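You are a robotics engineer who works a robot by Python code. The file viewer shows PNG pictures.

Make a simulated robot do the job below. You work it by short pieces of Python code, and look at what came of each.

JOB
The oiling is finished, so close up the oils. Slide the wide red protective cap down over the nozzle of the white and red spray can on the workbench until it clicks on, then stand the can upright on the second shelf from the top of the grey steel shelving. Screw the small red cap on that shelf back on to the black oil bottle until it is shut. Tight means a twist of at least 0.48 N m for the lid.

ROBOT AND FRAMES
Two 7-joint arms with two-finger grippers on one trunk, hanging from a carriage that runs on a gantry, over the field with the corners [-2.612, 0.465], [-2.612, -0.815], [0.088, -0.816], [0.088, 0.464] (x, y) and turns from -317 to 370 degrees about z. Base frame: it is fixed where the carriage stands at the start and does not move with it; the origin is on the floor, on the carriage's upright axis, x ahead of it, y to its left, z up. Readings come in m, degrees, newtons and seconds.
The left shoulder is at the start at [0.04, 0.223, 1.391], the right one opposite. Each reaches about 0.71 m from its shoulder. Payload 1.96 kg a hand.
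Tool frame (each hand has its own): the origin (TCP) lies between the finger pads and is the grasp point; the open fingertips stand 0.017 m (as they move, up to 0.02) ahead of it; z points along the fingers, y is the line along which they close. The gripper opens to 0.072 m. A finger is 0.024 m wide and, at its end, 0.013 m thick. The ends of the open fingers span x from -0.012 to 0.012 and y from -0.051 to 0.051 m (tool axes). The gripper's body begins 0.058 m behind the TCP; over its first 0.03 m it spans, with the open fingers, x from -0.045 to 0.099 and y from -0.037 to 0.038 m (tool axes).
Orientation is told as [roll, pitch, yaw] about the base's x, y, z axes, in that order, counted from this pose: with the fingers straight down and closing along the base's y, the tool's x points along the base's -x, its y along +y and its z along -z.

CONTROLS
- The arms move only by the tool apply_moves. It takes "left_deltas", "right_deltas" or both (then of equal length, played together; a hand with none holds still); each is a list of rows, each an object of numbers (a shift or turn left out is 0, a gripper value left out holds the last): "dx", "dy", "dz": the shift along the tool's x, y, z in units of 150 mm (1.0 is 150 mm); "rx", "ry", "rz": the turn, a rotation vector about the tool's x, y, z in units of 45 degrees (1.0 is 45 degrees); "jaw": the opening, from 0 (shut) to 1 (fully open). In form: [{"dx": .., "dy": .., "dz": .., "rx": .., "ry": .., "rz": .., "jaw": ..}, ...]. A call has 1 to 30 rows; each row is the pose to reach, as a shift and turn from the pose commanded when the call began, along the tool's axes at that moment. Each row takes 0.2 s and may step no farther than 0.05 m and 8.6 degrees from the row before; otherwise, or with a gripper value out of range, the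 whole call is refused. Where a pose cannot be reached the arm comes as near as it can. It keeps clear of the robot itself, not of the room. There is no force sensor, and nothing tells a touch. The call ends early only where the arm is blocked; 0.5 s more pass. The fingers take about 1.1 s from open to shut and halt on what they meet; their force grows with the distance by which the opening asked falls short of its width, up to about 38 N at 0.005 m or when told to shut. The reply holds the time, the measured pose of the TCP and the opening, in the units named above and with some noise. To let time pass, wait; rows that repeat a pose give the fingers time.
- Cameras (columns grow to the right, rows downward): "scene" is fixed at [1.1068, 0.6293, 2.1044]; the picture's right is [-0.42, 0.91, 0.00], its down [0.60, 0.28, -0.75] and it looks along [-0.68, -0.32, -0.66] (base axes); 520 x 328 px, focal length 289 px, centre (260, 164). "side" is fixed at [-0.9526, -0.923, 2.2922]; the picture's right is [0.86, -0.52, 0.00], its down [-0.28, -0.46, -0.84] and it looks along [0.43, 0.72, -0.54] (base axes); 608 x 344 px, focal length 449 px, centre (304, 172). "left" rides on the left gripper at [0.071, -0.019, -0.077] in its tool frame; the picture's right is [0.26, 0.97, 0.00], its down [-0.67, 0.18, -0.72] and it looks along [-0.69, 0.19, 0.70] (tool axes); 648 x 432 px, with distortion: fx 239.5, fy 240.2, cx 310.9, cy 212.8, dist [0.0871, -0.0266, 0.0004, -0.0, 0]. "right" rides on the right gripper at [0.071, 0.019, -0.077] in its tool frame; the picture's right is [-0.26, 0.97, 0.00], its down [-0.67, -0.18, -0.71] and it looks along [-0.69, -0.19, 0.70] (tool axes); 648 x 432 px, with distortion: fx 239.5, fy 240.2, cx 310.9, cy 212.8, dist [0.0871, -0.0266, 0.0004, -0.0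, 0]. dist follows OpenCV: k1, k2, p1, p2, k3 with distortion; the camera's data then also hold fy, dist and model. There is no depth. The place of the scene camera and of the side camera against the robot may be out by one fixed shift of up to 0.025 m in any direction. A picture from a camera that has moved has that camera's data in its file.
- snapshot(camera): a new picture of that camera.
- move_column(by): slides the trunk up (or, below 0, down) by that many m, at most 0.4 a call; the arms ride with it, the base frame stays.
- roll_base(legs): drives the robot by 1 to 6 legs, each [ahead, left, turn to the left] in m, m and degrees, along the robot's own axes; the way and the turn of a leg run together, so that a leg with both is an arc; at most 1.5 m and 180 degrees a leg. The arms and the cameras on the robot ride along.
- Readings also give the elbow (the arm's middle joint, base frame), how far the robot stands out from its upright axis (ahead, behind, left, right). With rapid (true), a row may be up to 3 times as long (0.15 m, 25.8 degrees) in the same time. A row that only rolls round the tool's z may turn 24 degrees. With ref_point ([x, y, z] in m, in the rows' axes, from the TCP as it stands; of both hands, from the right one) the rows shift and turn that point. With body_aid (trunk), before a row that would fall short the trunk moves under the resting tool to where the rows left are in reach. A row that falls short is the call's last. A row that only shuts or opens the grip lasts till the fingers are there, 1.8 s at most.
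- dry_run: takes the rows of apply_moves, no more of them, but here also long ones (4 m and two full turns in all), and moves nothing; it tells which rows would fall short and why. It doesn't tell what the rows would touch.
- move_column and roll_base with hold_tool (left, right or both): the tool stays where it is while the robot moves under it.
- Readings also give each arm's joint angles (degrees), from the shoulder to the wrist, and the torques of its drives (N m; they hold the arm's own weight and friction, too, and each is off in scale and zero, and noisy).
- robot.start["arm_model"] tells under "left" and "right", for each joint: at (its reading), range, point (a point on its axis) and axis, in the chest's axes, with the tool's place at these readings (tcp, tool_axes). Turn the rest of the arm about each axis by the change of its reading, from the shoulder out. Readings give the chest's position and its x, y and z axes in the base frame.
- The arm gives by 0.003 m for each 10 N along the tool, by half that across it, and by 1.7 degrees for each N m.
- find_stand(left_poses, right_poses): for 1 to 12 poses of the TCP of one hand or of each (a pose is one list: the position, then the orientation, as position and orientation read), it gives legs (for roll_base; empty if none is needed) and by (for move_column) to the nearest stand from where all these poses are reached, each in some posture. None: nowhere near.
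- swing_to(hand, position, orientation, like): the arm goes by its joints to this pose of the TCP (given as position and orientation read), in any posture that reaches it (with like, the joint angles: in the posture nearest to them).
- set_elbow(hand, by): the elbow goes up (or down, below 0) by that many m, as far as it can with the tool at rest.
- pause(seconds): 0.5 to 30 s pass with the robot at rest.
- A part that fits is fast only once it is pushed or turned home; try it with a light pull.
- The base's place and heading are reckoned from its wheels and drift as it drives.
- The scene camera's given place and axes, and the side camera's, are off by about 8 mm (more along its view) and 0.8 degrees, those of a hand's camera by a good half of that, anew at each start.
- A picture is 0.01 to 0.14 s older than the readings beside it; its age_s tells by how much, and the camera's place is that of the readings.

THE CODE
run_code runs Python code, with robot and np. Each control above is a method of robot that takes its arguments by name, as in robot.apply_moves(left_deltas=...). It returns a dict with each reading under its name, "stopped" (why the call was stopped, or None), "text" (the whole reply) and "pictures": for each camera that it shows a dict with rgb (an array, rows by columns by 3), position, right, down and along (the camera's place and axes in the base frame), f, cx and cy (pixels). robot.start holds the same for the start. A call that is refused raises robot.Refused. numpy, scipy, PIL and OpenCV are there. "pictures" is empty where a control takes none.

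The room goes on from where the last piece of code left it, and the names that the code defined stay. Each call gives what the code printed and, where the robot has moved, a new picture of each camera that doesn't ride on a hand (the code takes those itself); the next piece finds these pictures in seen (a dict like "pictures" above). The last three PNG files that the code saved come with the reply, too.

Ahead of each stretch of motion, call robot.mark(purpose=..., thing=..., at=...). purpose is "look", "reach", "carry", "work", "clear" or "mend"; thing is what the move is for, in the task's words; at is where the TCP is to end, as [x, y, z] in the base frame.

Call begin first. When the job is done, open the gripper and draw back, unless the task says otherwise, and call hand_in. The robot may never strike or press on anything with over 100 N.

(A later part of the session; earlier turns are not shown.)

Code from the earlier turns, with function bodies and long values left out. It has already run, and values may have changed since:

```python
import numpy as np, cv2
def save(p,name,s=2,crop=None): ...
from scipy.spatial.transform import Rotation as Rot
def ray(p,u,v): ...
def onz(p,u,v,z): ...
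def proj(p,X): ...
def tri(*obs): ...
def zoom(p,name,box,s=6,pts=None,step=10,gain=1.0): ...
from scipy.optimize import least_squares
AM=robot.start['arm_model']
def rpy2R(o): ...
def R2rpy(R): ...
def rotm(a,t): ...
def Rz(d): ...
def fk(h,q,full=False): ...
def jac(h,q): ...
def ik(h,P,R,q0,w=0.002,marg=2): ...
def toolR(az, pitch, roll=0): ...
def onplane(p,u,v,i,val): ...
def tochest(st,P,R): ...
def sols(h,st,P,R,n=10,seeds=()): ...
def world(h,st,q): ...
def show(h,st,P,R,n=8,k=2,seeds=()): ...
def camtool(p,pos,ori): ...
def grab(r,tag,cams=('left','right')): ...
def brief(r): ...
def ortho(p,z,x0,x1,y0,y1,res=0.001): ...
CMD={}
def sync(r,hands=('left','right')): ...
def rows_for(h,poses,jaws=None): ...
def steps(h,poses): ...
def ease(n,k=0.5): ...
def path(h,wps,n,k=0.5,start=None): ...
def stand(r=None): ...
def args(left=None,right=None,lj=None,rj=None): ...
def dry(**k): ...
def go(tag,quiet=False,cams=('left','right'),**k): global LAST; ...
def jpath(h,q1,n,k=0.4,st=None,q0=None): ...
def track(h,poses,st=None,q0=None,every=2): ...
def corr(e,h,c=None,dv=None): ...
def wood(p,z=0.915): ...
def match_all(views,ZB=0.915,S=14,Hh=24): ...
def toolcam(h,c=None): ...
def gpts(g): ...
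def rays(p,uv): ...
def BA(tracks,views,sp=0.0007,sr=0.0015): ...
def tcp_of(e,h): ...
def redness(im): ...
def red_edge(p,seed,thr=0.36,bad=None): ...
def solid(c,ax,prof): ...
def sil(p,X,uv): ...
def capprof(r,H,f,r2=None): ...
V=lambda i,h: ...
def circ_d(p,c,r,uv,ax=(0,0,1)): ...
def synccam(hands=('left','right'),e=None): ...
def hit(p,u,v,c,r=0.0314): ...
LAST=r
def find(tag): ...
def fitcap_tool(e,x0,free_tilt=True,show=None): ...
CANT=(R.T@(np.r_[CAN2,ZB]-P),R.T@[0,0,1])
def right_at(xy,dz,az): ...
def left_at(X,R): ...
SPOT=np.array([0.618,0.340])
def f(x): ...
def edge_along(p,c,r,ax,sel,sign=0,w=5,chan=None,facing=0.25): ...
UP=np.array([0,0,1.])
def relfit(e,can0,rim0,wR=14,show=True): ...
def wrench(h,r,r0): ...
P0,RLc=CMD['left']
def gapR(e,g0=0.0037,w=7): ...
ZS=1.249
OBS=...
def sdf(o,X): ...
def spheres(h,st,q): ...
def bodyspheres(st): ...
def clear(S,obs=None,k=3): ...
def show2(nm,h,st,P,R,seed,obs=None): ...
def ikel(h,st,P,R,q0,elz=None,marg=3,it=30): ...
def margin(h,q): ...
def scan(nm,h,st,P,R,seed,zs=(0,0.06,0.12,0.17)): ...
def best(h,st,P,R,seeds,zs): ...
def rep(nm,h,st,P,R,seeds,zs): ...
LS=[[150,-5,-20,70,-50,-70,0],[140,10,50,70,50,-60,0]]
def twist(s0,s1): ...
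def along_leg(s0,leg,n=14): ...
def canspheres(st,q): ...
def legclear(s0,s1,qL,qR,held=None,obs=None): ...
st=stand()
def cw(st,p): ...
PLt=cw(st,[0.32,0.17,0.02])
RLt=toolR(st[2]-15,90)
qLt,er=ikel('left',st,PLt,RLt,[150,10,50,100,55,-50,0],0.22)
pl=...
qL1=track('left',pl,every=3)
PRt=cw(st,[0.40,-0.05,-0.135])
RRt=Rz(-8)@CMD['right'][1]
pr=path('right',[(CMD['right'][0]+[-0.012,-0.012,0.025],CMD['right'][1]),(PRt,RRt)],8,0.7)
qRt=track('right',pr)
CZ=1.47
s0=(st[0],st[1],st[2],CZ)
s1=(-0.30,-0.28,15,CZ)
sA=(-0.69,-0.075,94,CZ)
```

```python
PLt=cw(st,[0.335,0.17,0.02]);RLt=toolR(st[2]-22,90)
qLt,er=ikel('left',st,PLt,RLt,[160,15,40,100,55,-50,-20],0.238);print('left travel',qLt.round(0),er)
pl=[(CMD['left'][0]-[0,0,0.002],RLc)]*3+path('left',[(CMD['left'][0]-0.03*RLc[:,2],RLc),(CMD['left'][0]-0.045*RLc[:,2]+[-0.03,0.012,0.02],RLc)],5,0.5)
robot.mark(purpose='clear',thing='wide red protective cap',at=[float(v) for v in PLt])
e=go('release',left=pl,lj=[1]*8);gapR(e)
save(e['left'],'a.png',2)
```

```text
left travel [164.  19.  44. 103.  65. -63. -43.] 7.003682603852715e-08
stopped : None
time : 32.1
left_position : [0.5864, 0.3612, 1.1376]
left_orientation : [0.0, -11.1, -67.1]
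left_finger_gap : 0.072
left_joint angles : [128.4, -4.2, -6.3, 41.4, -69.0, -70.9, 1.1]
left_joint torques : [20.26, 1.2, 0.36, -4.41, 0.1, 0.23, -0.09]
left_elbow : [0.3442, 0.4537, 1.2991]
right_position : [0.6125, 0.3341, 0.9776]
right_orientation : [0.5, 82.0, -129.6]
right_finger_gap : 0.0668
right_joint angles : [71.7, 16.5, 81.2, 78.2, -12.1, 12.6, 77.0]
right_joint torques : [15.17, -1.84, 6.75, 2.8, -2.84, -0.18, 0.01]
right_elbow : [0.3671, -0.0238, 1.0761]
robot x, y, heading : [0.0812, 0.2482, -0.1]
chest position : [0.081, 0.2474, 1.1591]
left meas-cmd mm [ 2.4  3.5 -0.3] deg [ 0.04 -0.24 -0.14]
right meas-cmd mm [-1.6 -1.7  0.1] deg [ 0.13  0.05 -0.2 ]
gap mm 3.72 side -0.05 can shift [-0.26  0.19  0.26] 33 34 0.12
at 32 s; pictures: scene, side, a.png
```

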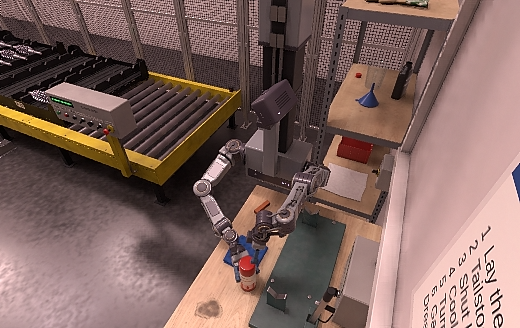

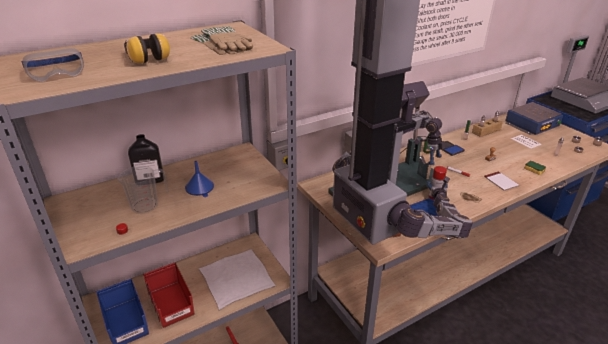

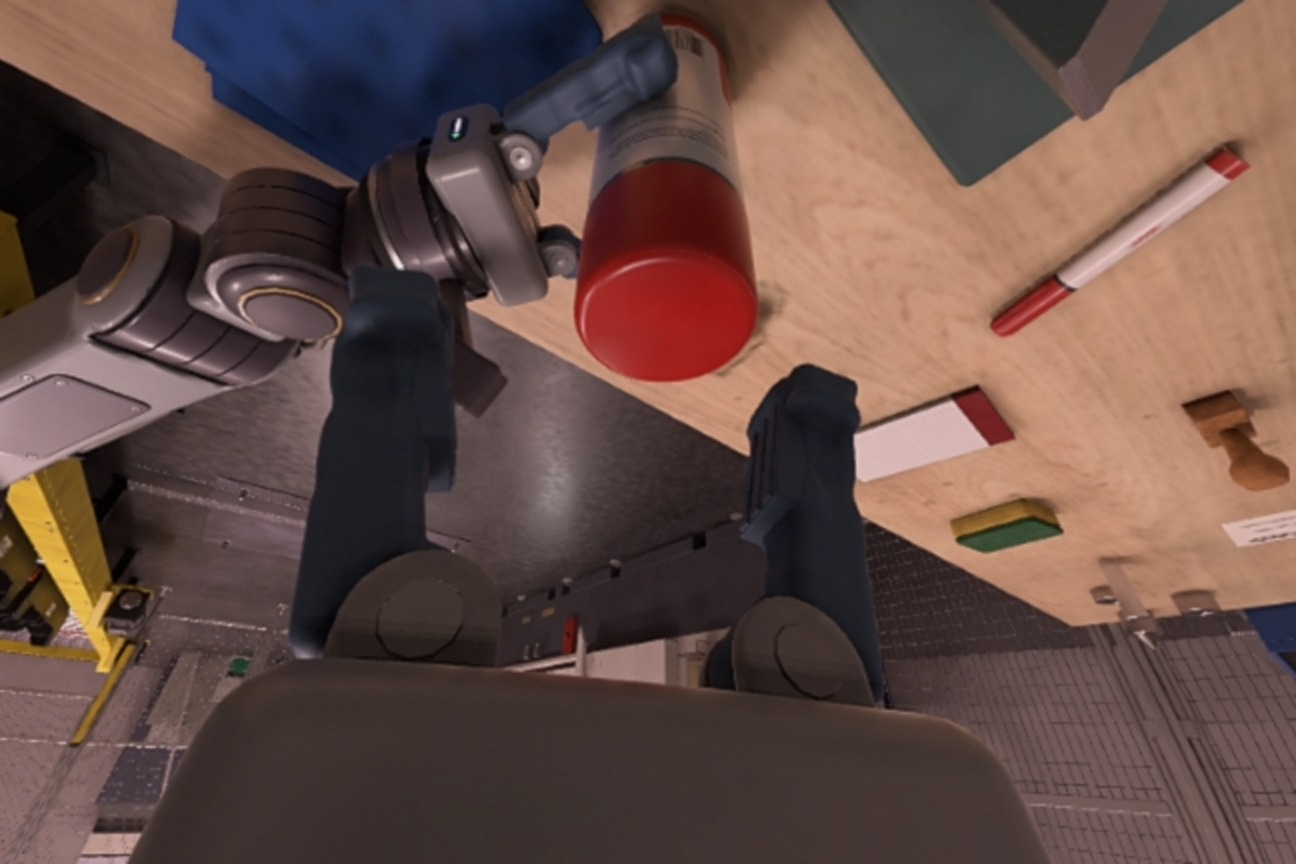

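```python
st=stand()
PLt=cw(st,[0.365,0.16,0.0]);RLt=toolR(st[2]-20,74)
qLt,er=ikel('left',st,PLt,RLt,[160,15,40,100,55,-50,-20],0.215);print('left travel',qLt.round(0),er)
q0=np.array(LAST['left_joint angles'])
for t in np.linspace(0,1,7):
    q=q0+(qLt-q0)*t;w=world('left',st,q);print(round(t,2),w[-1].round(3),w[3].round(2),clear(spheres('left',st,q),{**OBS,'can':('cyl',SPOT,.032,.9,1.078)},k=1))
PRt=cw(st,[0.41,-0.06,-0.10]);RRt=Rz(-10)@CMD['right'][1]
pr=path('right',[(CMD['right'][0]+[-0.012,-0.012,0.025],CMD['right'][1]),(PRt,RRt)],9,0.7)
qRt=track('right',pr,every=4)
s0=(st[0],st[1],st[2],CZ);s1=(-0.30,-0.28,15,CZ);sA=(-0.69,-0.085,94,CZ)
legclear(s0,s1,qLt,qRt,canspheres);legclear(s1,sA,qLt,qRt,canspheres)
SL=spheres('left',st,qLt);SR=spheres('right',st,qRt)+canspheres(st,qRt)
print('hand to hand',min(np.linalg.norm(a[0]-b[0])-a[1]-b[1] for a in SL for b in SR))
```

```text
left travel [159.  31.  53. 113.  61. -41. -30.] 8.239608741126669e-08
0.0 [0.585 0.36  1.137] [0.34 0.45 1.3 ] [(0.04, 'can', 'finger')]
0.17 [0.599 0.356 1.148] [0.33 0.48 1.32] [(0.045, 'can', 'finger')]
0.33 [0.599 0.355 1.152] [0.31 0.5  1.34] [(0.045, 'can', 'finger')]
0.5 [0.581 0.354 1.152] [0.29 0.52 1.35] [(0.043, 'can', 'finger')]
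0.67 [0.544 0.357 1.151] [0.27 0.54 1.36] [(0.056, 'can', 'finger')]
0.83 [0.496 0.373 1.152] [0.24 0.56 1.37] [(0.093, 'V1', 'upper')]
1.0 [0.446 0.408 1.159] [0.22 0.58 1.37] [(0.093, 'V1', 'upper')]
0 [0.61  0.332 0.988] z [ 0.64  0.76 -0.14] q [ 73.  18.  82.  81. -11.  14.  77.] el [ 0.37 -0.03  1.08] wr [0.5  0.2  1.01] 
4 [0.553 0.267 1.043] z [ 0.7   0.7  -0.14] q [ 78.  37.  83. 112.  -8.  30.  78.] el [ 0.34 -0.11  1.11] wr [0.43 0.15 1.07] 
8 [0.491 0.188 1.059] z [ 0.76  0.64 -0.14] q [ 77.  58.  82. 135. -13.  37.  72.] el [ 0.28 -0.18  1.12] wr [0.36 0.08 1.08] 
[-0.448 -0.474 14.908] {'L': ((0.073, 'upFR', 'upper'), array([-0.17, -0.07,  9.27])), 'R': ((0.36, 'V2', 'held'), array([0.08, 0.25, 0.09])), 'B': ((0.117, 'upFR', 'chest'), array([-0.02,  0.13,  3.53]))}
[-7.30e-02  4.67e-01  7.90e+01] {'L': ((0.096, 'upFR', 'finger'), array([-0.41, -0.14, 45.38])), 'R': ((0.053, 'shelf', 'held'), array([-6.500e-01, -8.000e-02,  8.792e+01])), 'B': ((0.186, 'topbeam', 'head'), array([-6.200e-01, -8.000e-02,  8.185e+01]))}
hand to hand 0.14451086603121516
at 32 s; pictures: none, as the robot has not moved
```

```python
r=robot.swing_to(hand='left',position=[float(v) for v in PLt],orientation=[float(v) for v in R2rpy(RLt)],like=[float(v) for v in qLt]);LAST=r
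print(r['stopped'],r['time'],r['left_position'],r['left_joint angles'],r['chest position']);CMD['left']=(PLt,RLt)
PRt=cw(st,[0.42,-0.05,-0.10])
pr=path('right',[(CMD['right'][0]+[-0.012,-0.012,0.025],CMD['right'][1]),(PRt,RRt)],9,0.7)
robot.mark(purpose='carry',thing='capped spray can, to the second shelf from the top',at=[-0.28,0.58,1.324])
e=go('carry',right=pr,rj=[0]*9);gapR(e)
r=robot.move_column(by=round(CZ-LAST['chest position'][2],3));LAST=r;print(r['stopped'],r['time'],r['chest position'])
qLt=np.array(r['left_joint angles']);qRt=np.array(r['right_joint angles'])
s0=(*r['robot x, y, heading'],CZ);s1=(-0.26,-0.30,15,CZ)
legclear(s0,s1,qLt,qRt,canspheres);legclear(s1,sA,qLt,qRt,canspheres)
r=robot.roll_base(legs=[twist(s0,s1)]);LAST=r;brief(r);e=grab(r,'leg1');gapR(e)
save(e['left'],'a.png',2)
```

```text
None 35.0 [0.4453, 0.4071, 1.1594] [159.4, 30.9, 53.3, 112.7, 61.3, -40.7, -30.4] [0.081, 0.2474, 1.1588]
stopped : None
time : 37.1
left_position : [0.4454, 0.4069, 1.1592]
left_orientation : [-0.3, -16.1, -20.1]
left_finger_gap : 0.072
left_joint angles : [159.2, 30.9, 53.2, 112.7, 61.2, -40.7, -30.3]
left_joint torques : [11.63, -1.4, 3.42, -3.73, -0.18, 0.34, -0.02]
left_elbow : [0.2198, 0.5862, 1.3729]
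right_position : [0.4996, 0.1994, 1.0602]
right_orientation : [1.1, 82.0, -138.7]
right_finger_gap : 0.0668
right_joint angles : [76.3, 54.8, 83.1, 132.4, -11.9, 37.3, 73.3]
right_joint torques : [10.24, 0.31, 6.12, 3.45, -2.7, -0.38, 0.01]
right_elbow : [0.2865, -0.1713, 1.115]
robot x, y, heading : [0.0812, 0.2482, -0.1]
chest position : [0.0808, 0.2473, 1.1596]
left meas-cmd mm [-0.3 -1.1  0.1] deg [-0.31  0.   -0.27]
right meas-cmd mm [-1.5  1.3  1.1] deg [ 0.08 -0.02  0.11]
gap mm 3.77 side 0.1 can shift [-0.33  0.13  0.46] 33 34 0.1
None 41.5 [0.0817, 0.2475, 1.4686]
[-0.411 -0.501 15.1  ] {'L': ((0.1, 'upFR', 'upper'), array([-0.15, -0.08,  9.19])), 'R': ((0.352, 'V2', 'held'), array([ 0.08,  0.25, -0.1 ])), 'B': ((0.126, 'upFR', 'chest'), array([0.02, 0.17, 2.22]))}
[-0.081  0.515 79.   ] {'L': ((0.092, 'upFR', 'finger'), array([-0.38, -0.15, 45.38])), 'R': ((0.051, 'shelf', 'held'), array([-6.500e-01, -8.000e-02,  8.792e+01])), 'B': ((0.185, 'topbeam', 'head'), array([-6.100e-01, -8.000e-02,  8.185e+01]))}
stopped : None
time : 45.1
left_position : [0.0576, -0.0495, 1.4698]
left_orientation : [-0.2, -16.0, -5.0]
left_finger_gap : 0.072
left_joint angles : [159.0, 31.1, 53.9, 112.5, 62.0, -40.7, -30.7]
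left_joint torques : [11.35, -1.01, 3.04, -3.9, -0.22, 0.26, -0.11]
left_elbow : [-0.2045, 0.0625, 1.6815]
right_position : [0.1645, -0.2388, 1.3682]
right_orientation : [0.8, 82.1, -124.0]
right_finger_gap : 0.0665
right_joint angles : [76.5, 54.9, 83.6, 132.5, -11.1, 37.4, 73.9]
right_joint torques : [10.64, -0.26, 6.39, 3.06, -2.57, -0.31, 0.03]
right_elbow : [0.0554, -0.6506, 1.427]
robot x, y, heading : [-0.2546, -0.2988, 15.1]
chest position : [-0.2524, -0.2989, 1.4681]
gap mm 3.75 side 0.01 can shift [-0.2   0.2   0.34] 33 34 0.09
at 45 s; pictures: scene, side, a.png
```

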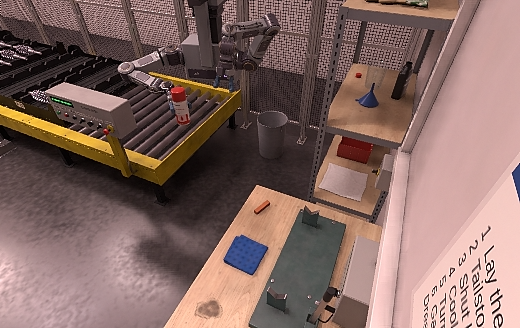

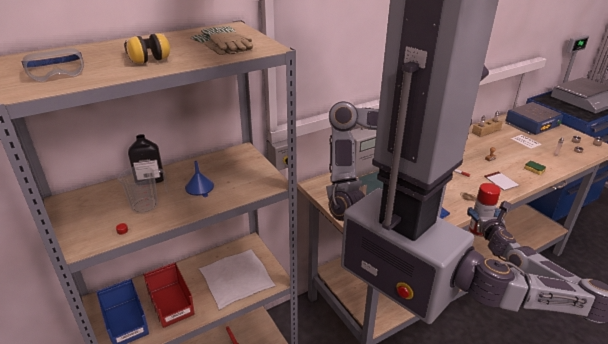

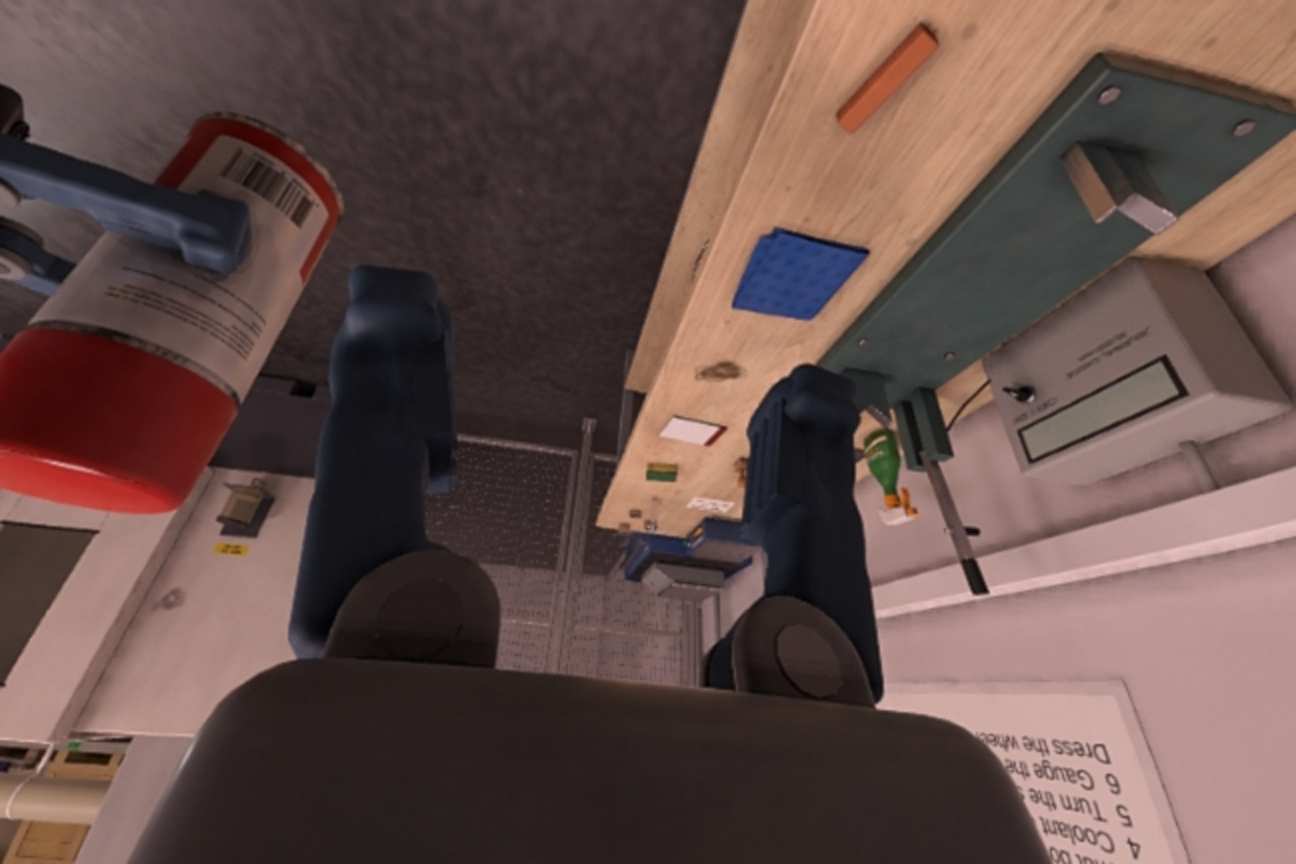

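```python
s0=(*LAST['robot x, y, heading'],CZ)
legclear(s0,sA,np.array(LAST['left_joint angles']),np.array(LAST['right_joint angles']),canspheres)
r=robot.roll_base(legs=[twist(s0,sA)]);LAST=r;brief(r);e=grab(r,'A');gapR(e);synccam()
save(e['left'],'a.png',2);save(e['right'],'b.png',2)
```

```text
[-0.085  0.519 78.9  ] {'L': ((0.089, 'upFR', 'finger'), array([-0.38, -0.14, 45.45])), 'R': ((0.051, 'shelf', 'held'), array([-6.500e-01, -8.000e-02,  8.793e+01])), 'B': ((0.184, 'topbeam', 'head'), array([-6.100e-01, -7.000e-02,  8.186e+01]))}
stopped : None
time : 49.0
left_position : [-0.8652, 0.2582, 1.468]
left_orientation : [-0.2, -16.1, 74.1]
left_finger_gap : 0.072
left_joint angles : [159.0, 31.1, 53.9, 112.5, 62.0, -40.8, -30.7]
left_joint torques : [11.2, -1.47, 2.97, -4.18, -0.17, 0.26, -0.11]
left_elbow : [-1.0264, 0.0216, 1.6814]
right_position : [-0.6611, 0.3264, 1.3696]
right_orientation : [0.8, 82.0, -44.9]
right_finger_gap : 0.0665
right_joint angles : [76.5, 54.9, 83.6, 132.5, -11.1, 37.4, 73.9]
right_joint torques : [10.92, 0.47, 6.43, 3.33, -2.52, -0.35, 0.05]
right_elbow : [-0.2774, 0.142, 1.4275]
robot x, y, heading : [-0.6808, -0.0964, 94.2]
chest position : [-0.6807, -0.0938, 1.4683]
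gap mm 3.75 side -0.04 can shift [-0.2   0.17  0.41] 33 34 0.09
at 49 s; pictures: scene, side, a.png, b.png
```

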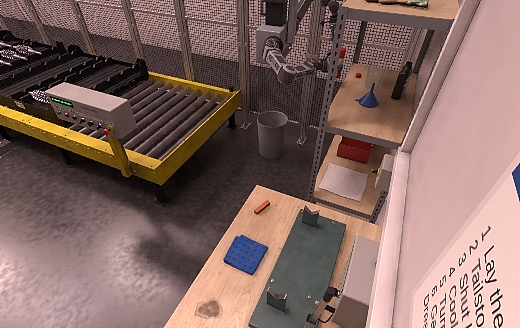

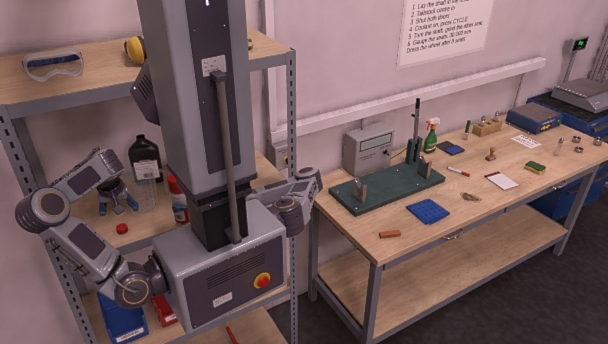

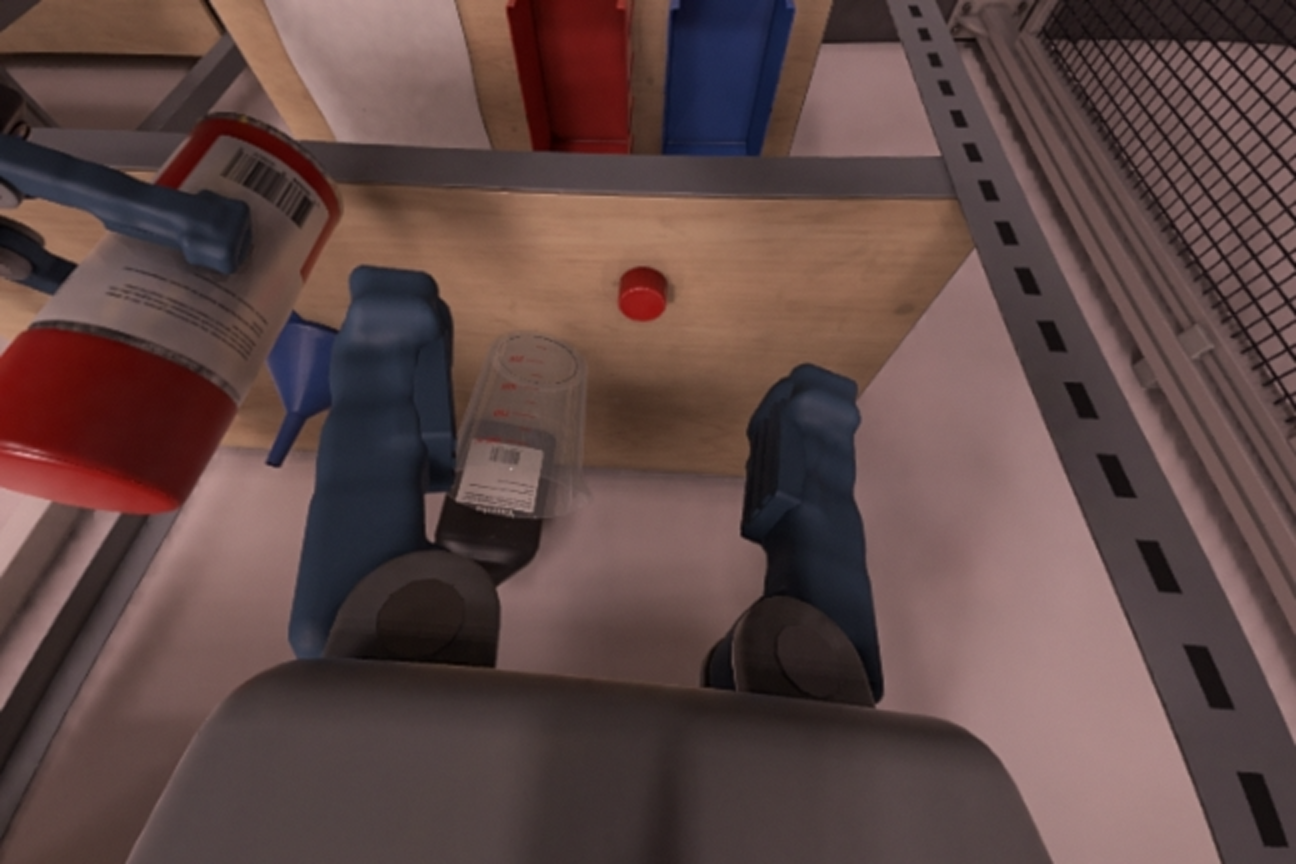

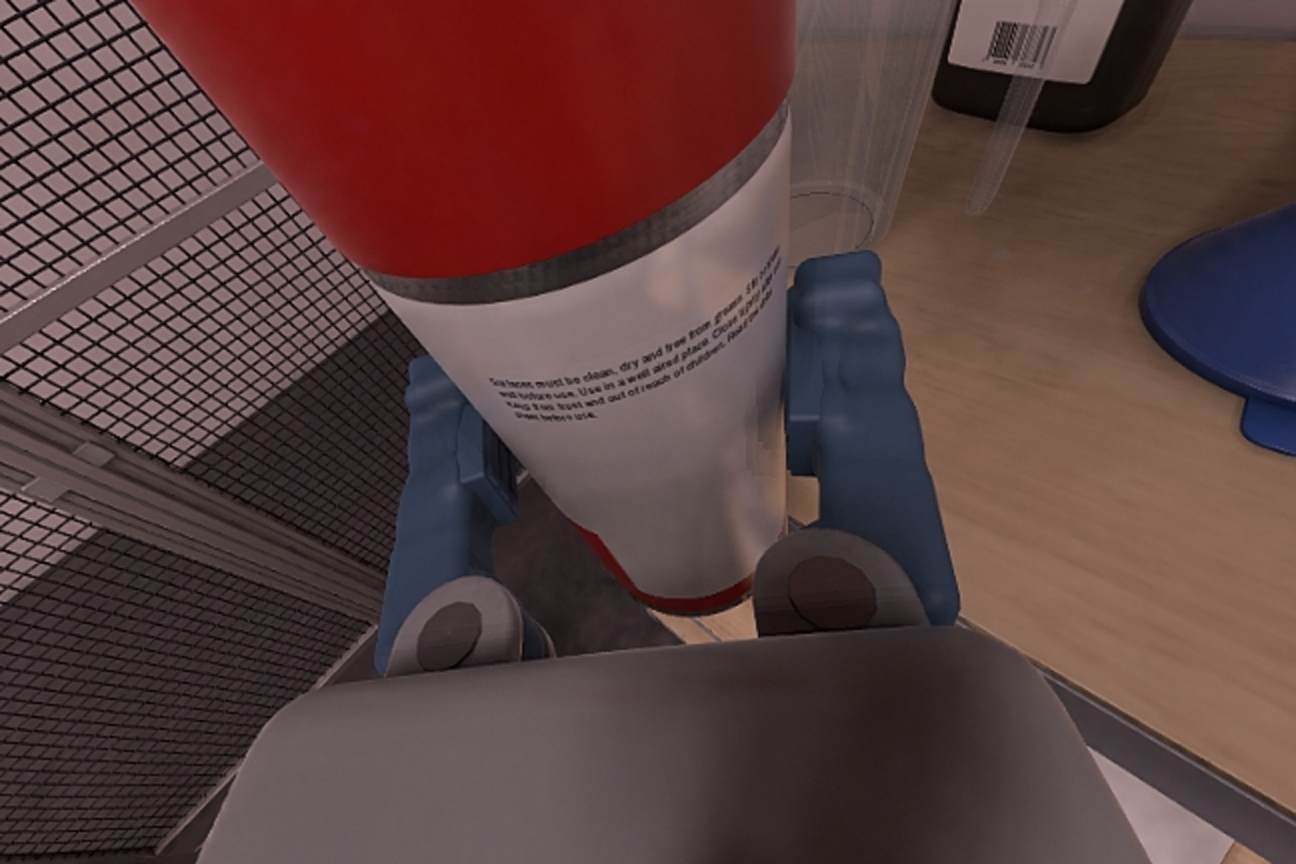

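```python
LA,RA=corr(e,'left'),corr(e,'right');SA_,DA_=seen['scene'],seen['side']
zoom(LA,'a.png',(200,120,350,310),7,gain=1.8)
zoom(RA,'b.png',(380,0,648,240),5,gain=1.8,step=20)
save(np.vstack([np.hstack([ortho(p,z,-1.1,-0.4,0.33,0.85)[0] for p in(LA,RA)]) for z in (1.249,)]),'c.png',1)
```

```text
at 49 s; pictures: a.png, b.png, c.png
```

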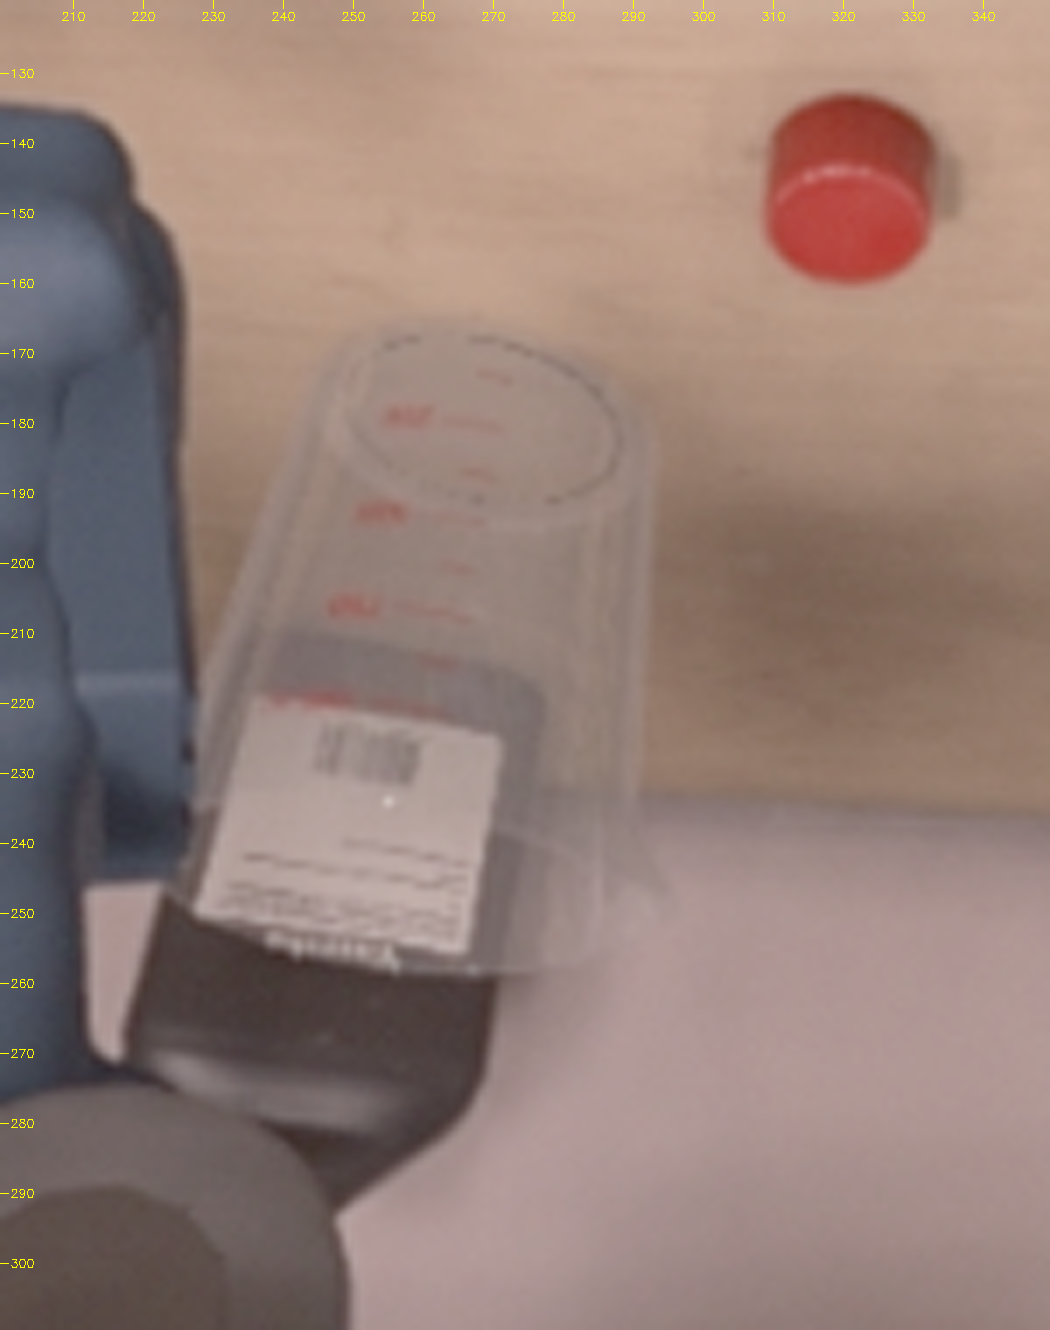

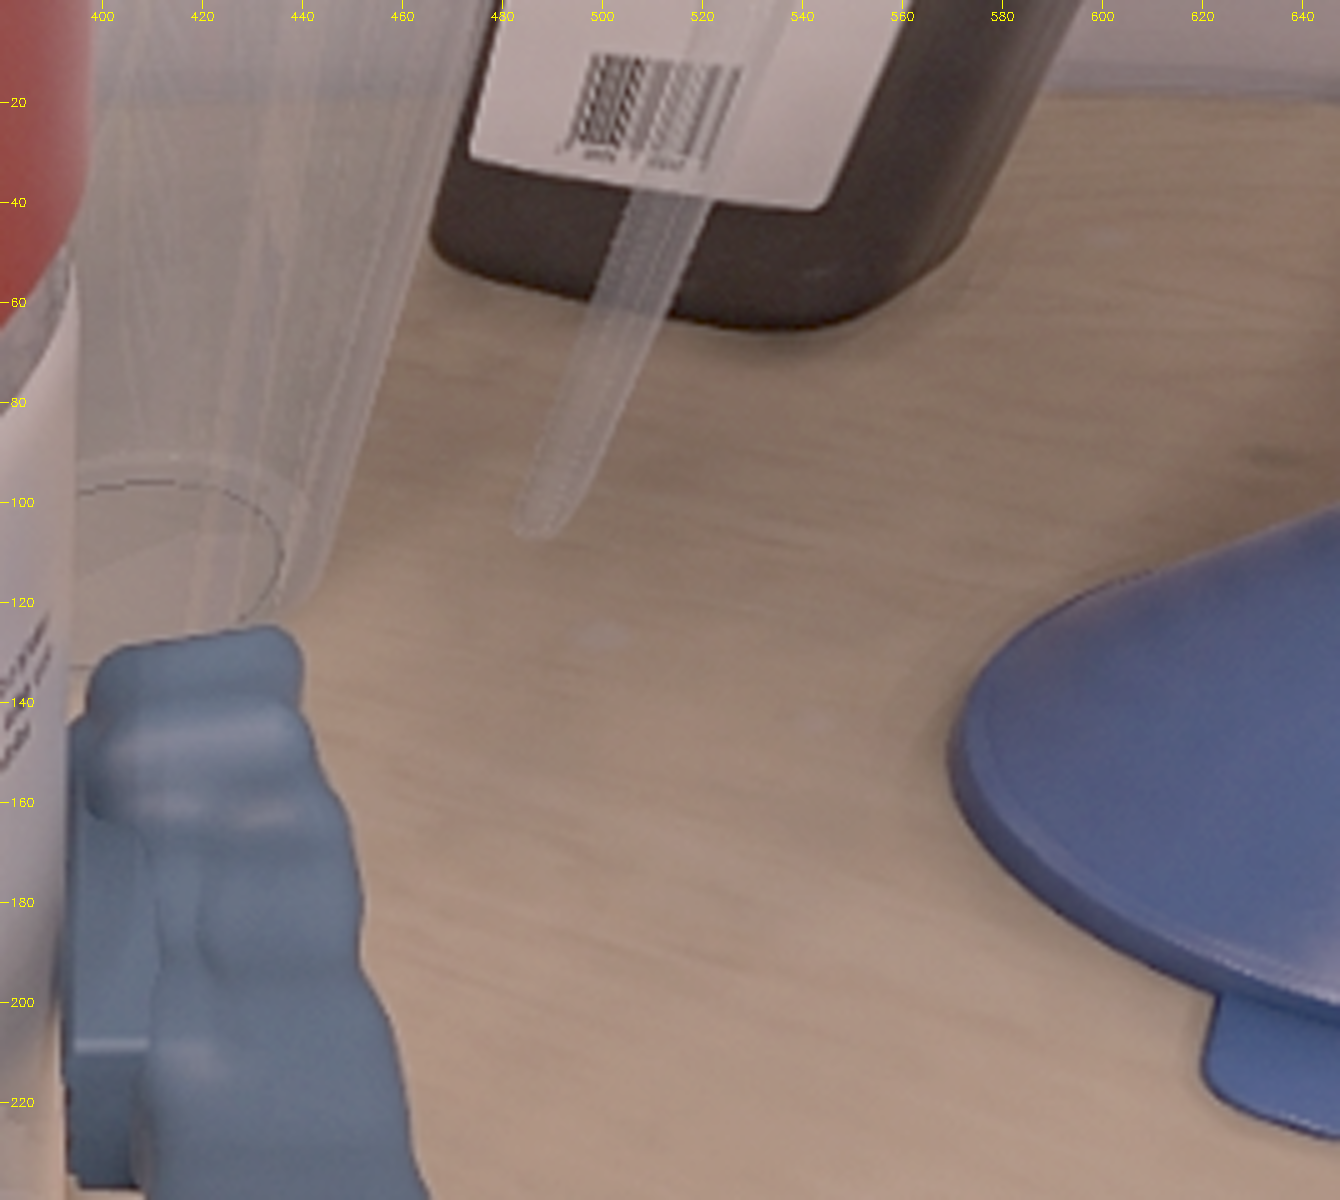

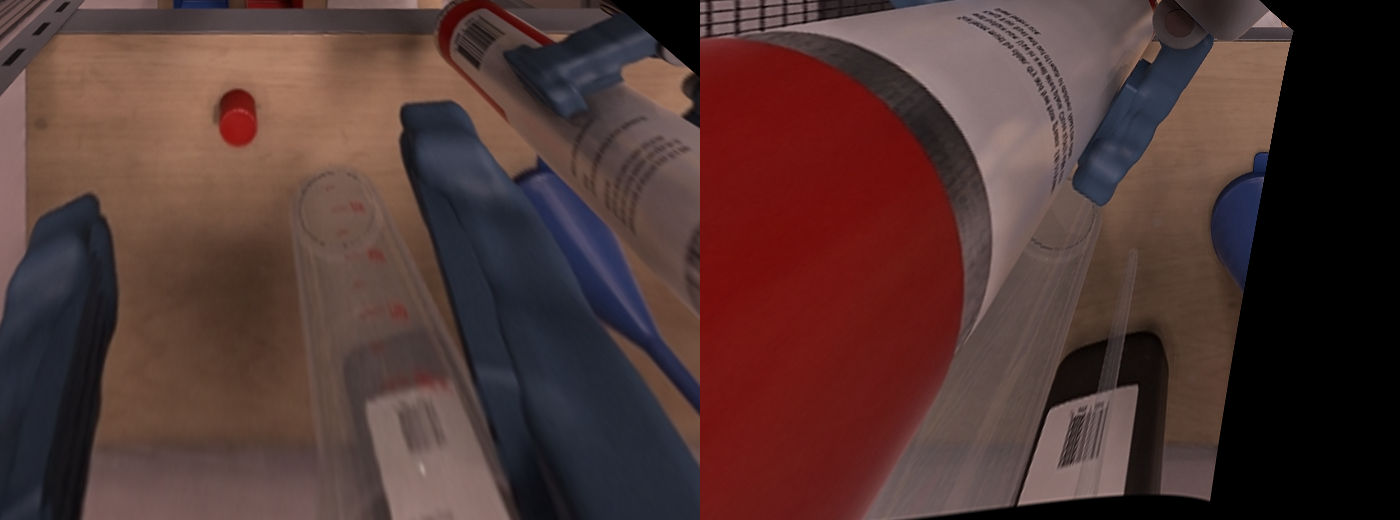

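```python
print(LA['position'],RA['position'])
b1=tri((LA,271.5,224.5),(RA,473,31.5));b2=tri((LA,236,218.5),(RA,545,42));print('label bottom',b1,b2)
print('barcode',tri((LA,259,231.7),(RA,498.5,10.5)),tri((LA,244,229),(RA,528,13)))
def f(x):
    c=x[:3];return np.r_[circ_d(LA,c,x[3],[(254,169.5),(268,167.5),(280,172),(288,182),(284,189.5),(270,191),(255,184),(250,176)]),circ_d(RA,c,x[3],[(397,98),(412,96),(428,100),(436.5,111),(428,123.5),(395,133)])]
s=least_squares(f,[-.763,.54,1.25,.038],x_scale=.001);print('jug ring',s.x.round(4),s.fun.round(1))
for z in(1.235,1.24,1.245,1.25):
    print(z,'front L',[onz(LA,*p,z)[:2].round(3).tolist() for p in((478,99.5),(330,97.5),(175,92.5),(70,85))],'R',[onz(RA,*p,z)[:2].round(3).tolist() for p in((483,309),(560,356),(640,407))])
    print('   back L',[onz(LA,*p,z)[:2].round(3).tolist() for p in((348,236.3),(295,233))],'R',[onz(RA,*p,z)[:2].round(3).tolist() for p in((400,19.5),(600,19),(640,20))])
zoom(RA,'a.png',(470,290,648,432),7,gain=1.8,step=20);zoom(LA,'b.png',(0,50,520,130),2.9,gain=1.8,step=20)
```

```text
[-0.87415889  0.16952279  1.52257675] [-0.60222536  0.29184351  1.44802378]
label bottom (array([-0.74188226,  0.71111033,  1.25937512]), [0.0009, 0.0009]) (array([-0.65693347,  0.69112437,  1.25832912]), [0.0009, 0.0009])
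barcode (array([-0.71641795,  0.70295037,  1.28489338]), [0.001, 0.001]) (array([-0.68310885,  0.68988593,  1.28646313]), [0.0015, 0.0015])
jug ring [-0.7567  0.5685  1.228   0.0398] [ 0.8  0.8  0.  -0.6 -0.2 -0.5 -1.1 -0.2  0.4  0.5 -0.1  0.5 -0.3 -0.6]
1.235 front L [[-1.054, 0.374], [-0.873, 0.373], [-0.666, 0.376], [-0.528, 0.373]] R [[-0.583, 0.377], [-0.542, 0.376], [-0.506, 0.375]]
   back L [[-0.945, 0.807], [-0.791, 0.806]] R [[-0.909, 0.81], [-0.626, 0.805], [-0.588, 0.808]]
1.24 front L [[-1.051, 0.37], [-0.873, 0.369], [-0.669, 0.372], [-0.534, 0.37]] R [[-0.584, 0.375], [-0.543, 0.374], [-0.508, 0.373]]
   back L [[-0.944, 0.796], [-0.793, 0.795]] R [[-0.902, 0.797], [-0.625, 0.793], [-0.588, 0.796]]
1.245 front L [[-1.048, 0.367], [-0.873, 0.366], [-0.673, 0.368], [-0.54, 0.366]] R [[-0.584, 0.373], [-0.544, 0.372], [-0.51, 0.371]]
   back L [[-0.943, 0.784], [-0.794, 0.784]] R [[-0.895, 0.785], [-0.625, 0.781], [-0.588, 0.784]]
1.25 front L [[-1.045, 0.363], [-0.873, 0.362], [-0.677, 0.365], [-0.546, 0.363]] R [[-0.585, 0.371], [-0.546, 0.37], [-0.513, 0.369]]
   back L [[-0.941, 0.773], [-0.796, 0.773]] R [[-0.887, 0.773], [-0.624, 0.769], [-0.589, 0.772]]
at 49 s; pictures: a.png, b.png
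```

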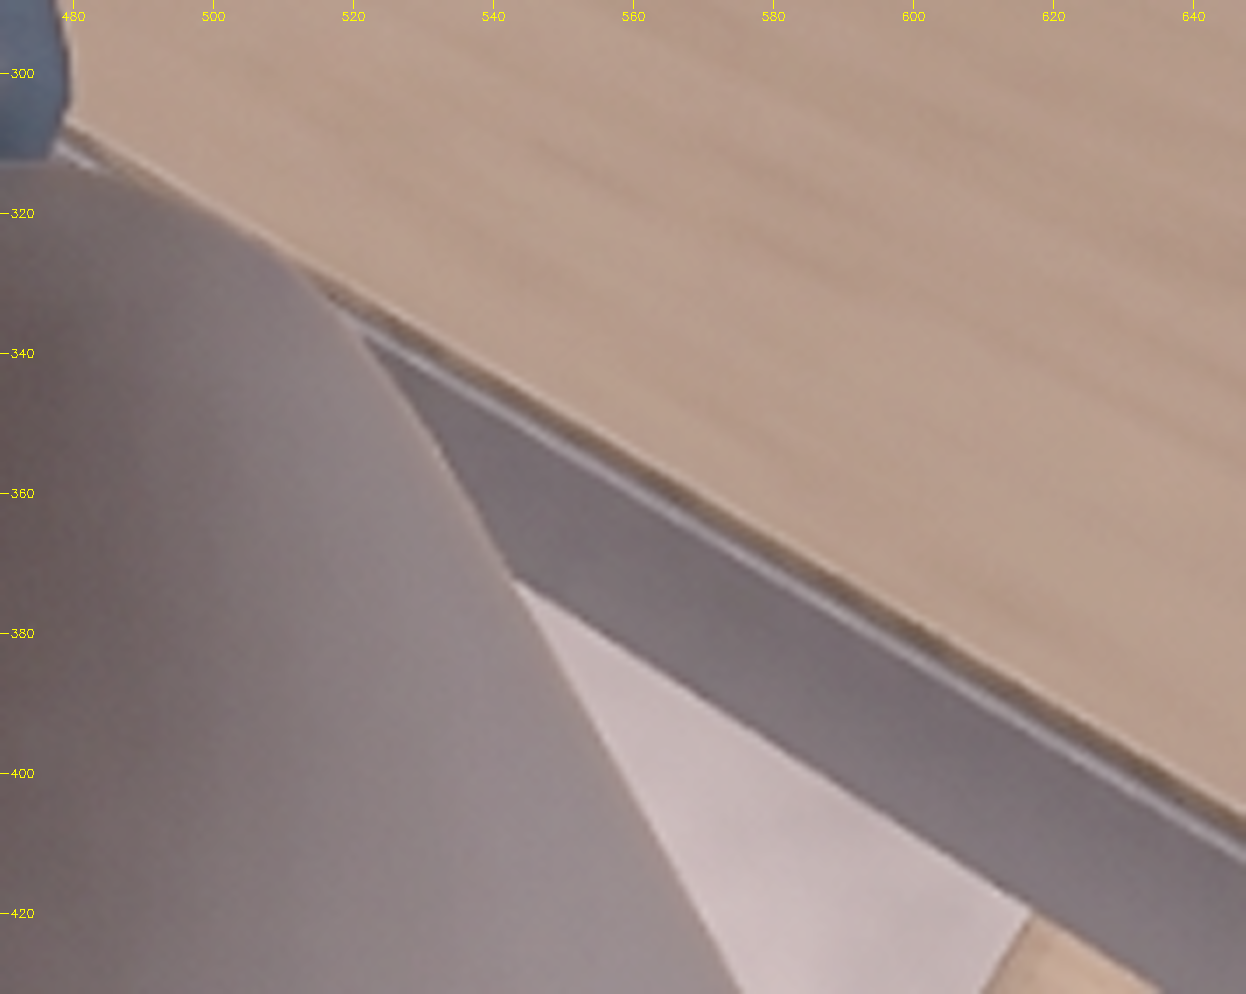

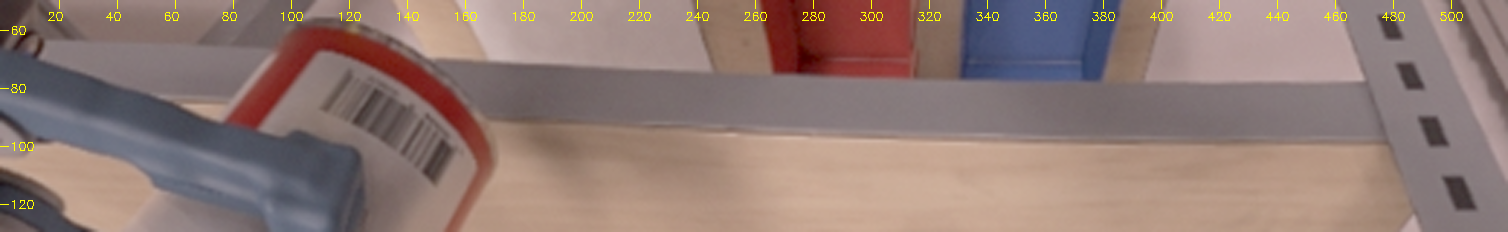

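```python
ZS=1.232
s=least_squares(lambda x:circ_d(RA,[x[0],x[1],ZS],x[2],[(569,153),(574,166),(588,180),(605,190),(622,197.5),(645,203.5)]),[-.527,.575,.055],x_scale=.001);print('funnel',s.x.round(3));FUN=s.x[:2]
o,d=ray(LA,137,232);t=((FUN-o[:2])@d[:2])/(d[:2]@d[:2]);print('tip',(o+t*d).round(3))
print('small cap',onz(LA,320.6,152,ZS+0.021).round(4),onz(LA,321,133,ZS).round(4))
print('left upright',onplane(LA,478,99.5,1,0.372),onplane(LA,607,431,1,0.372),'side edge',onz(LA,486,126,ZS).round(3),onz(LA,432,193,ZS).round(3))
print('bottle base',[onz(RA,*p,ZS).round(3).tolist() for p in((466,48),(478,55.5),(497,60),(520,64.3),(540,65.5),(555,61.5),(570,51))])
print('jug top',onplane(LA,262,258.5,1,0.515),onplane(LA,295,249,1,0.57))
def setobs(dx=0,dy=0):
    d=np.array([dx,dy]);d3=np.array([dx,dy,0])
    B=lambda a,b:('box',np.array(a)+d3,np.array(b)+d3);Cc=lambda c,r_,z0,z1:('cyl',np.array(c)+d,r_,z0,z1)
    return {'shelf':B([-1.095,0.372,ZS-0.045],[-0.195,0.815,ZS]),'topbeam':B([-1.095,0.372,1.745],[-0.195,0.815,1.795]),
 'upFR':B([-0.24,0.37,0],[-0.19,0.41,1.8]),'upBR':B([-0.24,0.775,0],[-0.19,0.815,1.8]),'upFL':B([-1.1,0.37,0],[-1.055,0.41,1.8]),
 'wall':B([-3,0.825,0],[3,1.0,3]),'jug':Cc([-0.757,0.565],0.056,ZS,1.395),'jughandle':Cc([-0.68,0.545],0.02,ZS,1.39),
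 'funnel':Cc(FUN,0.057,ZS,ZS+0.025),'funnel2':Cc(FUN,0.04,ZS,ZS+0.07),'spout':Cc(FUN,0.008,ZS,1.365)}
OBS=setobs()
st=stand();print(st)
RR0=CMD['right'][1];az0=np.degrees(np.arctan2(RR0[1,2],RR0[0,2]));print(az0,RR0@CANT[1])
def lev(R):
    a=R@CANT[1];return Rot.from_rotvec(np.cross(a,UP)).as_matrix()@R
RR0=lev(RR0)
def can_at(xy,dz,az):
    R=Rz(az-az0)@RR0;return np.r_[xy,ZS+dz]-R@CANT[0],R
CSP=np.array([-0.285,0.565])
pr=path('right',[can_at([-0.53,0.37],0.06,106),can_at([-0.39,0.44],0.05,80),can_at(CSP-[0.006,0.012],0.025,66)],18,0.6)
def check(h,poses,held=None,st=None,q0=None,obs=None,skip=(),every=3):
    st=st or stand();q=np.array(q0 if q0 is not None else LAST[h+'_joint angles'],float)
    for i,(P,R) in enumerate(poses):
        q,er=ikel(h,st,P,R,q,None,1)
        S=spheres(h,st,q)+(held(st,q) if held else [])
        c=[x for x in clear(S,obs,6) if (x[1],x[2]) not in skip][:2]
        if i%every==0 or i==len(poses)-1 or er>.002: print(i,np.round(P,3),q.round(0),'el',world(h,st,q)[3].round(2),c,'ERR' if er>.002 else '')
    return q
qq=check('right',pr+[can_at(CSP,0,65)],canspheres,skip=[('shelf','held')])
dry(right=pr+[can_at(CSP,0,65)])
```

```text
funnel [-0.537  0.571  0.051]
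tip [-0.537  0.571  1.357]
small cap [-0.8626  0.4529  1.253 ] [-0.8617  0.4343  1.232 ]
left upright [-1.052  0.372  1.238] [-1.051  0.372  1.547] side edge [-1.089  0.416  1.232] [-1.085  0.579  1.232]
bottle base [[-0.751, 0.727, 1.232], [-0.727, 0.709, 1.232], [-0.7, 0.701, 1.232], [-0.672, 0.694, 1.232], [-0.652, 0.695, 1.232], [-0.641, 0.705, 1.232], [-0.634, 0.73, 1.232]]
jug top [-0.785  0.515  1.411] [-0.826  0.57   1.372]
(-0.6807, -0.0938, np.float64(94.11745819768966), 1.4683)
134.21521631562146 [1.52466985e-03 1.45978623e-04 9.99998827e-01]
0 [-0.651  0.33   1.369] [ 76.  56.  83. 133. -12.  39.  73.] el [-0.27  0.14  1.42] [(0.157, 'jughandle', 'finger'), (0.164, 'jug', 'held')] 
3 [-0.602  0.341  1.369] [ 73.  62.  83. 136. -20.  45.  68.] el [-0.25  0.12  1.42] [(0.159, 'funnel', 'held'), (0.161, 'jughandle', 'held')] 
6 [-0.527  0.365  1.368] [ 71.  69.  83. 136. -29.  52.  63.] el [-0.24  0.09  1.43] [(0.126, 'funnel', 'held'), (0.13, 'funnel2', 'held')] 
9 [-0.432  0.408  1.362] [ 71.  73.  85. 127. -29.  57.  69.] el [-0.23  0.08  1.43] [(0.114, 'funnel', 'held'), (0.118, 'funnel2', 'held')] 
12 [-0.356  0.465  1.352] [ 72.  70.  89. 109. -18.  56.  81.] el [-0.24  0.09  1.43] [(0.075, 'upFR', 'finger'), (0.124, 'funnel2', 'finger')] 
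15 [-0.31   0.522  1.339] [ 72.  61.  91.  87. -12.  51.  87.] el [-0.26  0.12  1.42] [(0.061, 'upFR', 'hand'), (0.144, 'funnel2', 'finger')] 
18 [-0.288  0.56   1.308] [ 70.  51.  91.  67. -13.  45.  90.] el [-0.29  0.15  1.41] [(0.049, 'upFR', 'fore'), (0.14, 'funnel', 'hand')] 
right 19 max step [0.0365 5.8814]
every row is in reach
at 49 s; pictures: scene, side
```

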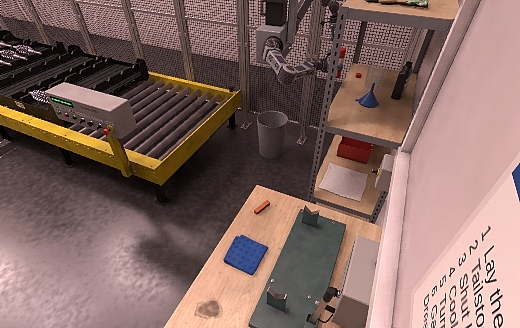

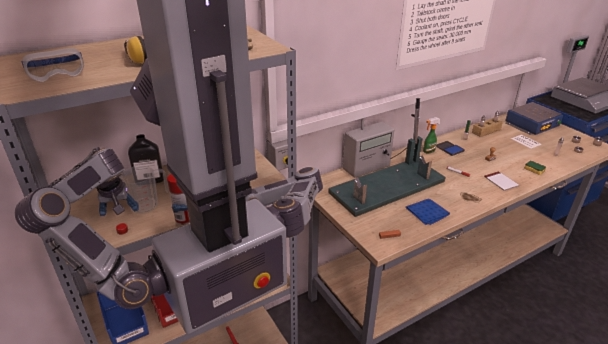

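```python
robot.mark(purpose='carry',thing='capped spray can, to the second shelf from the top',at=[float(v) for v in can_at(CSP,0,65)[0]])
e1=go('A1',right=pr[:9],rj=[0]*9,quiet=True)
if not e1['r']['stopped']: e=go('A2',right=pr[9:],rj=[0]*9)
save(e1['right'],'a.png',2);save(e['right'],'b.png',2);save(e['left'],'c.png',2)
```

```text
left meas-cmd mm [ 1.  -0.4 -1.3] deg [ 0.03 -0.01 -0.02]
right meas-cmd mm [ 0.3 -1.2  2.4] deg [-0.24  0.05 -0.04]
stopped : None
time : 53.7
left_position : [-0.8657, 0.2581, 1.468]
left_orientation : [-0.1, -16.1, 74.1]
left_finger_gap : 0.072
left_joint angles : [159.1, 31.0, 53.9, 112.4, 62.1, -40.9, -30.8]
left_joint torques : [10.99, -0.59, 3.15, -4.07, -0.26, 0.22, -0.14]
left_elbow : [-1.0277, 0.0199, 1.6825]
right_position : [-0.2947, 0.5462, 1.3321]
right_orientation : [1.9, 81.8, -111.7]
right_finger_gap : 0.0665
right_joint angles : [73.7, 55.9, 90.1, 76.9, -9.3, 48.4, 90.3]
right_joint torques : [14.72, 1.58, 6.28, 0.37, -2.37, 0.05, 0.04]
right_elbow : [-0.2738, 0.1367, 1.4191]
robot x, y, heading : [-0.681, -0.0964, 94.2]
chest position : [-0.6813, -0.0941, 1.4676]
left meas-cmd mm [ 1.  -0.4 -1.3] deg [0.06 0.08 0.  ]
right meas-cmd mm [-1.1 -1.7 -0.7] deg [-0.15 -0.02  0.4 ]
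at 54 s; pictures: scene, side, a.png, b.png, c.png
```

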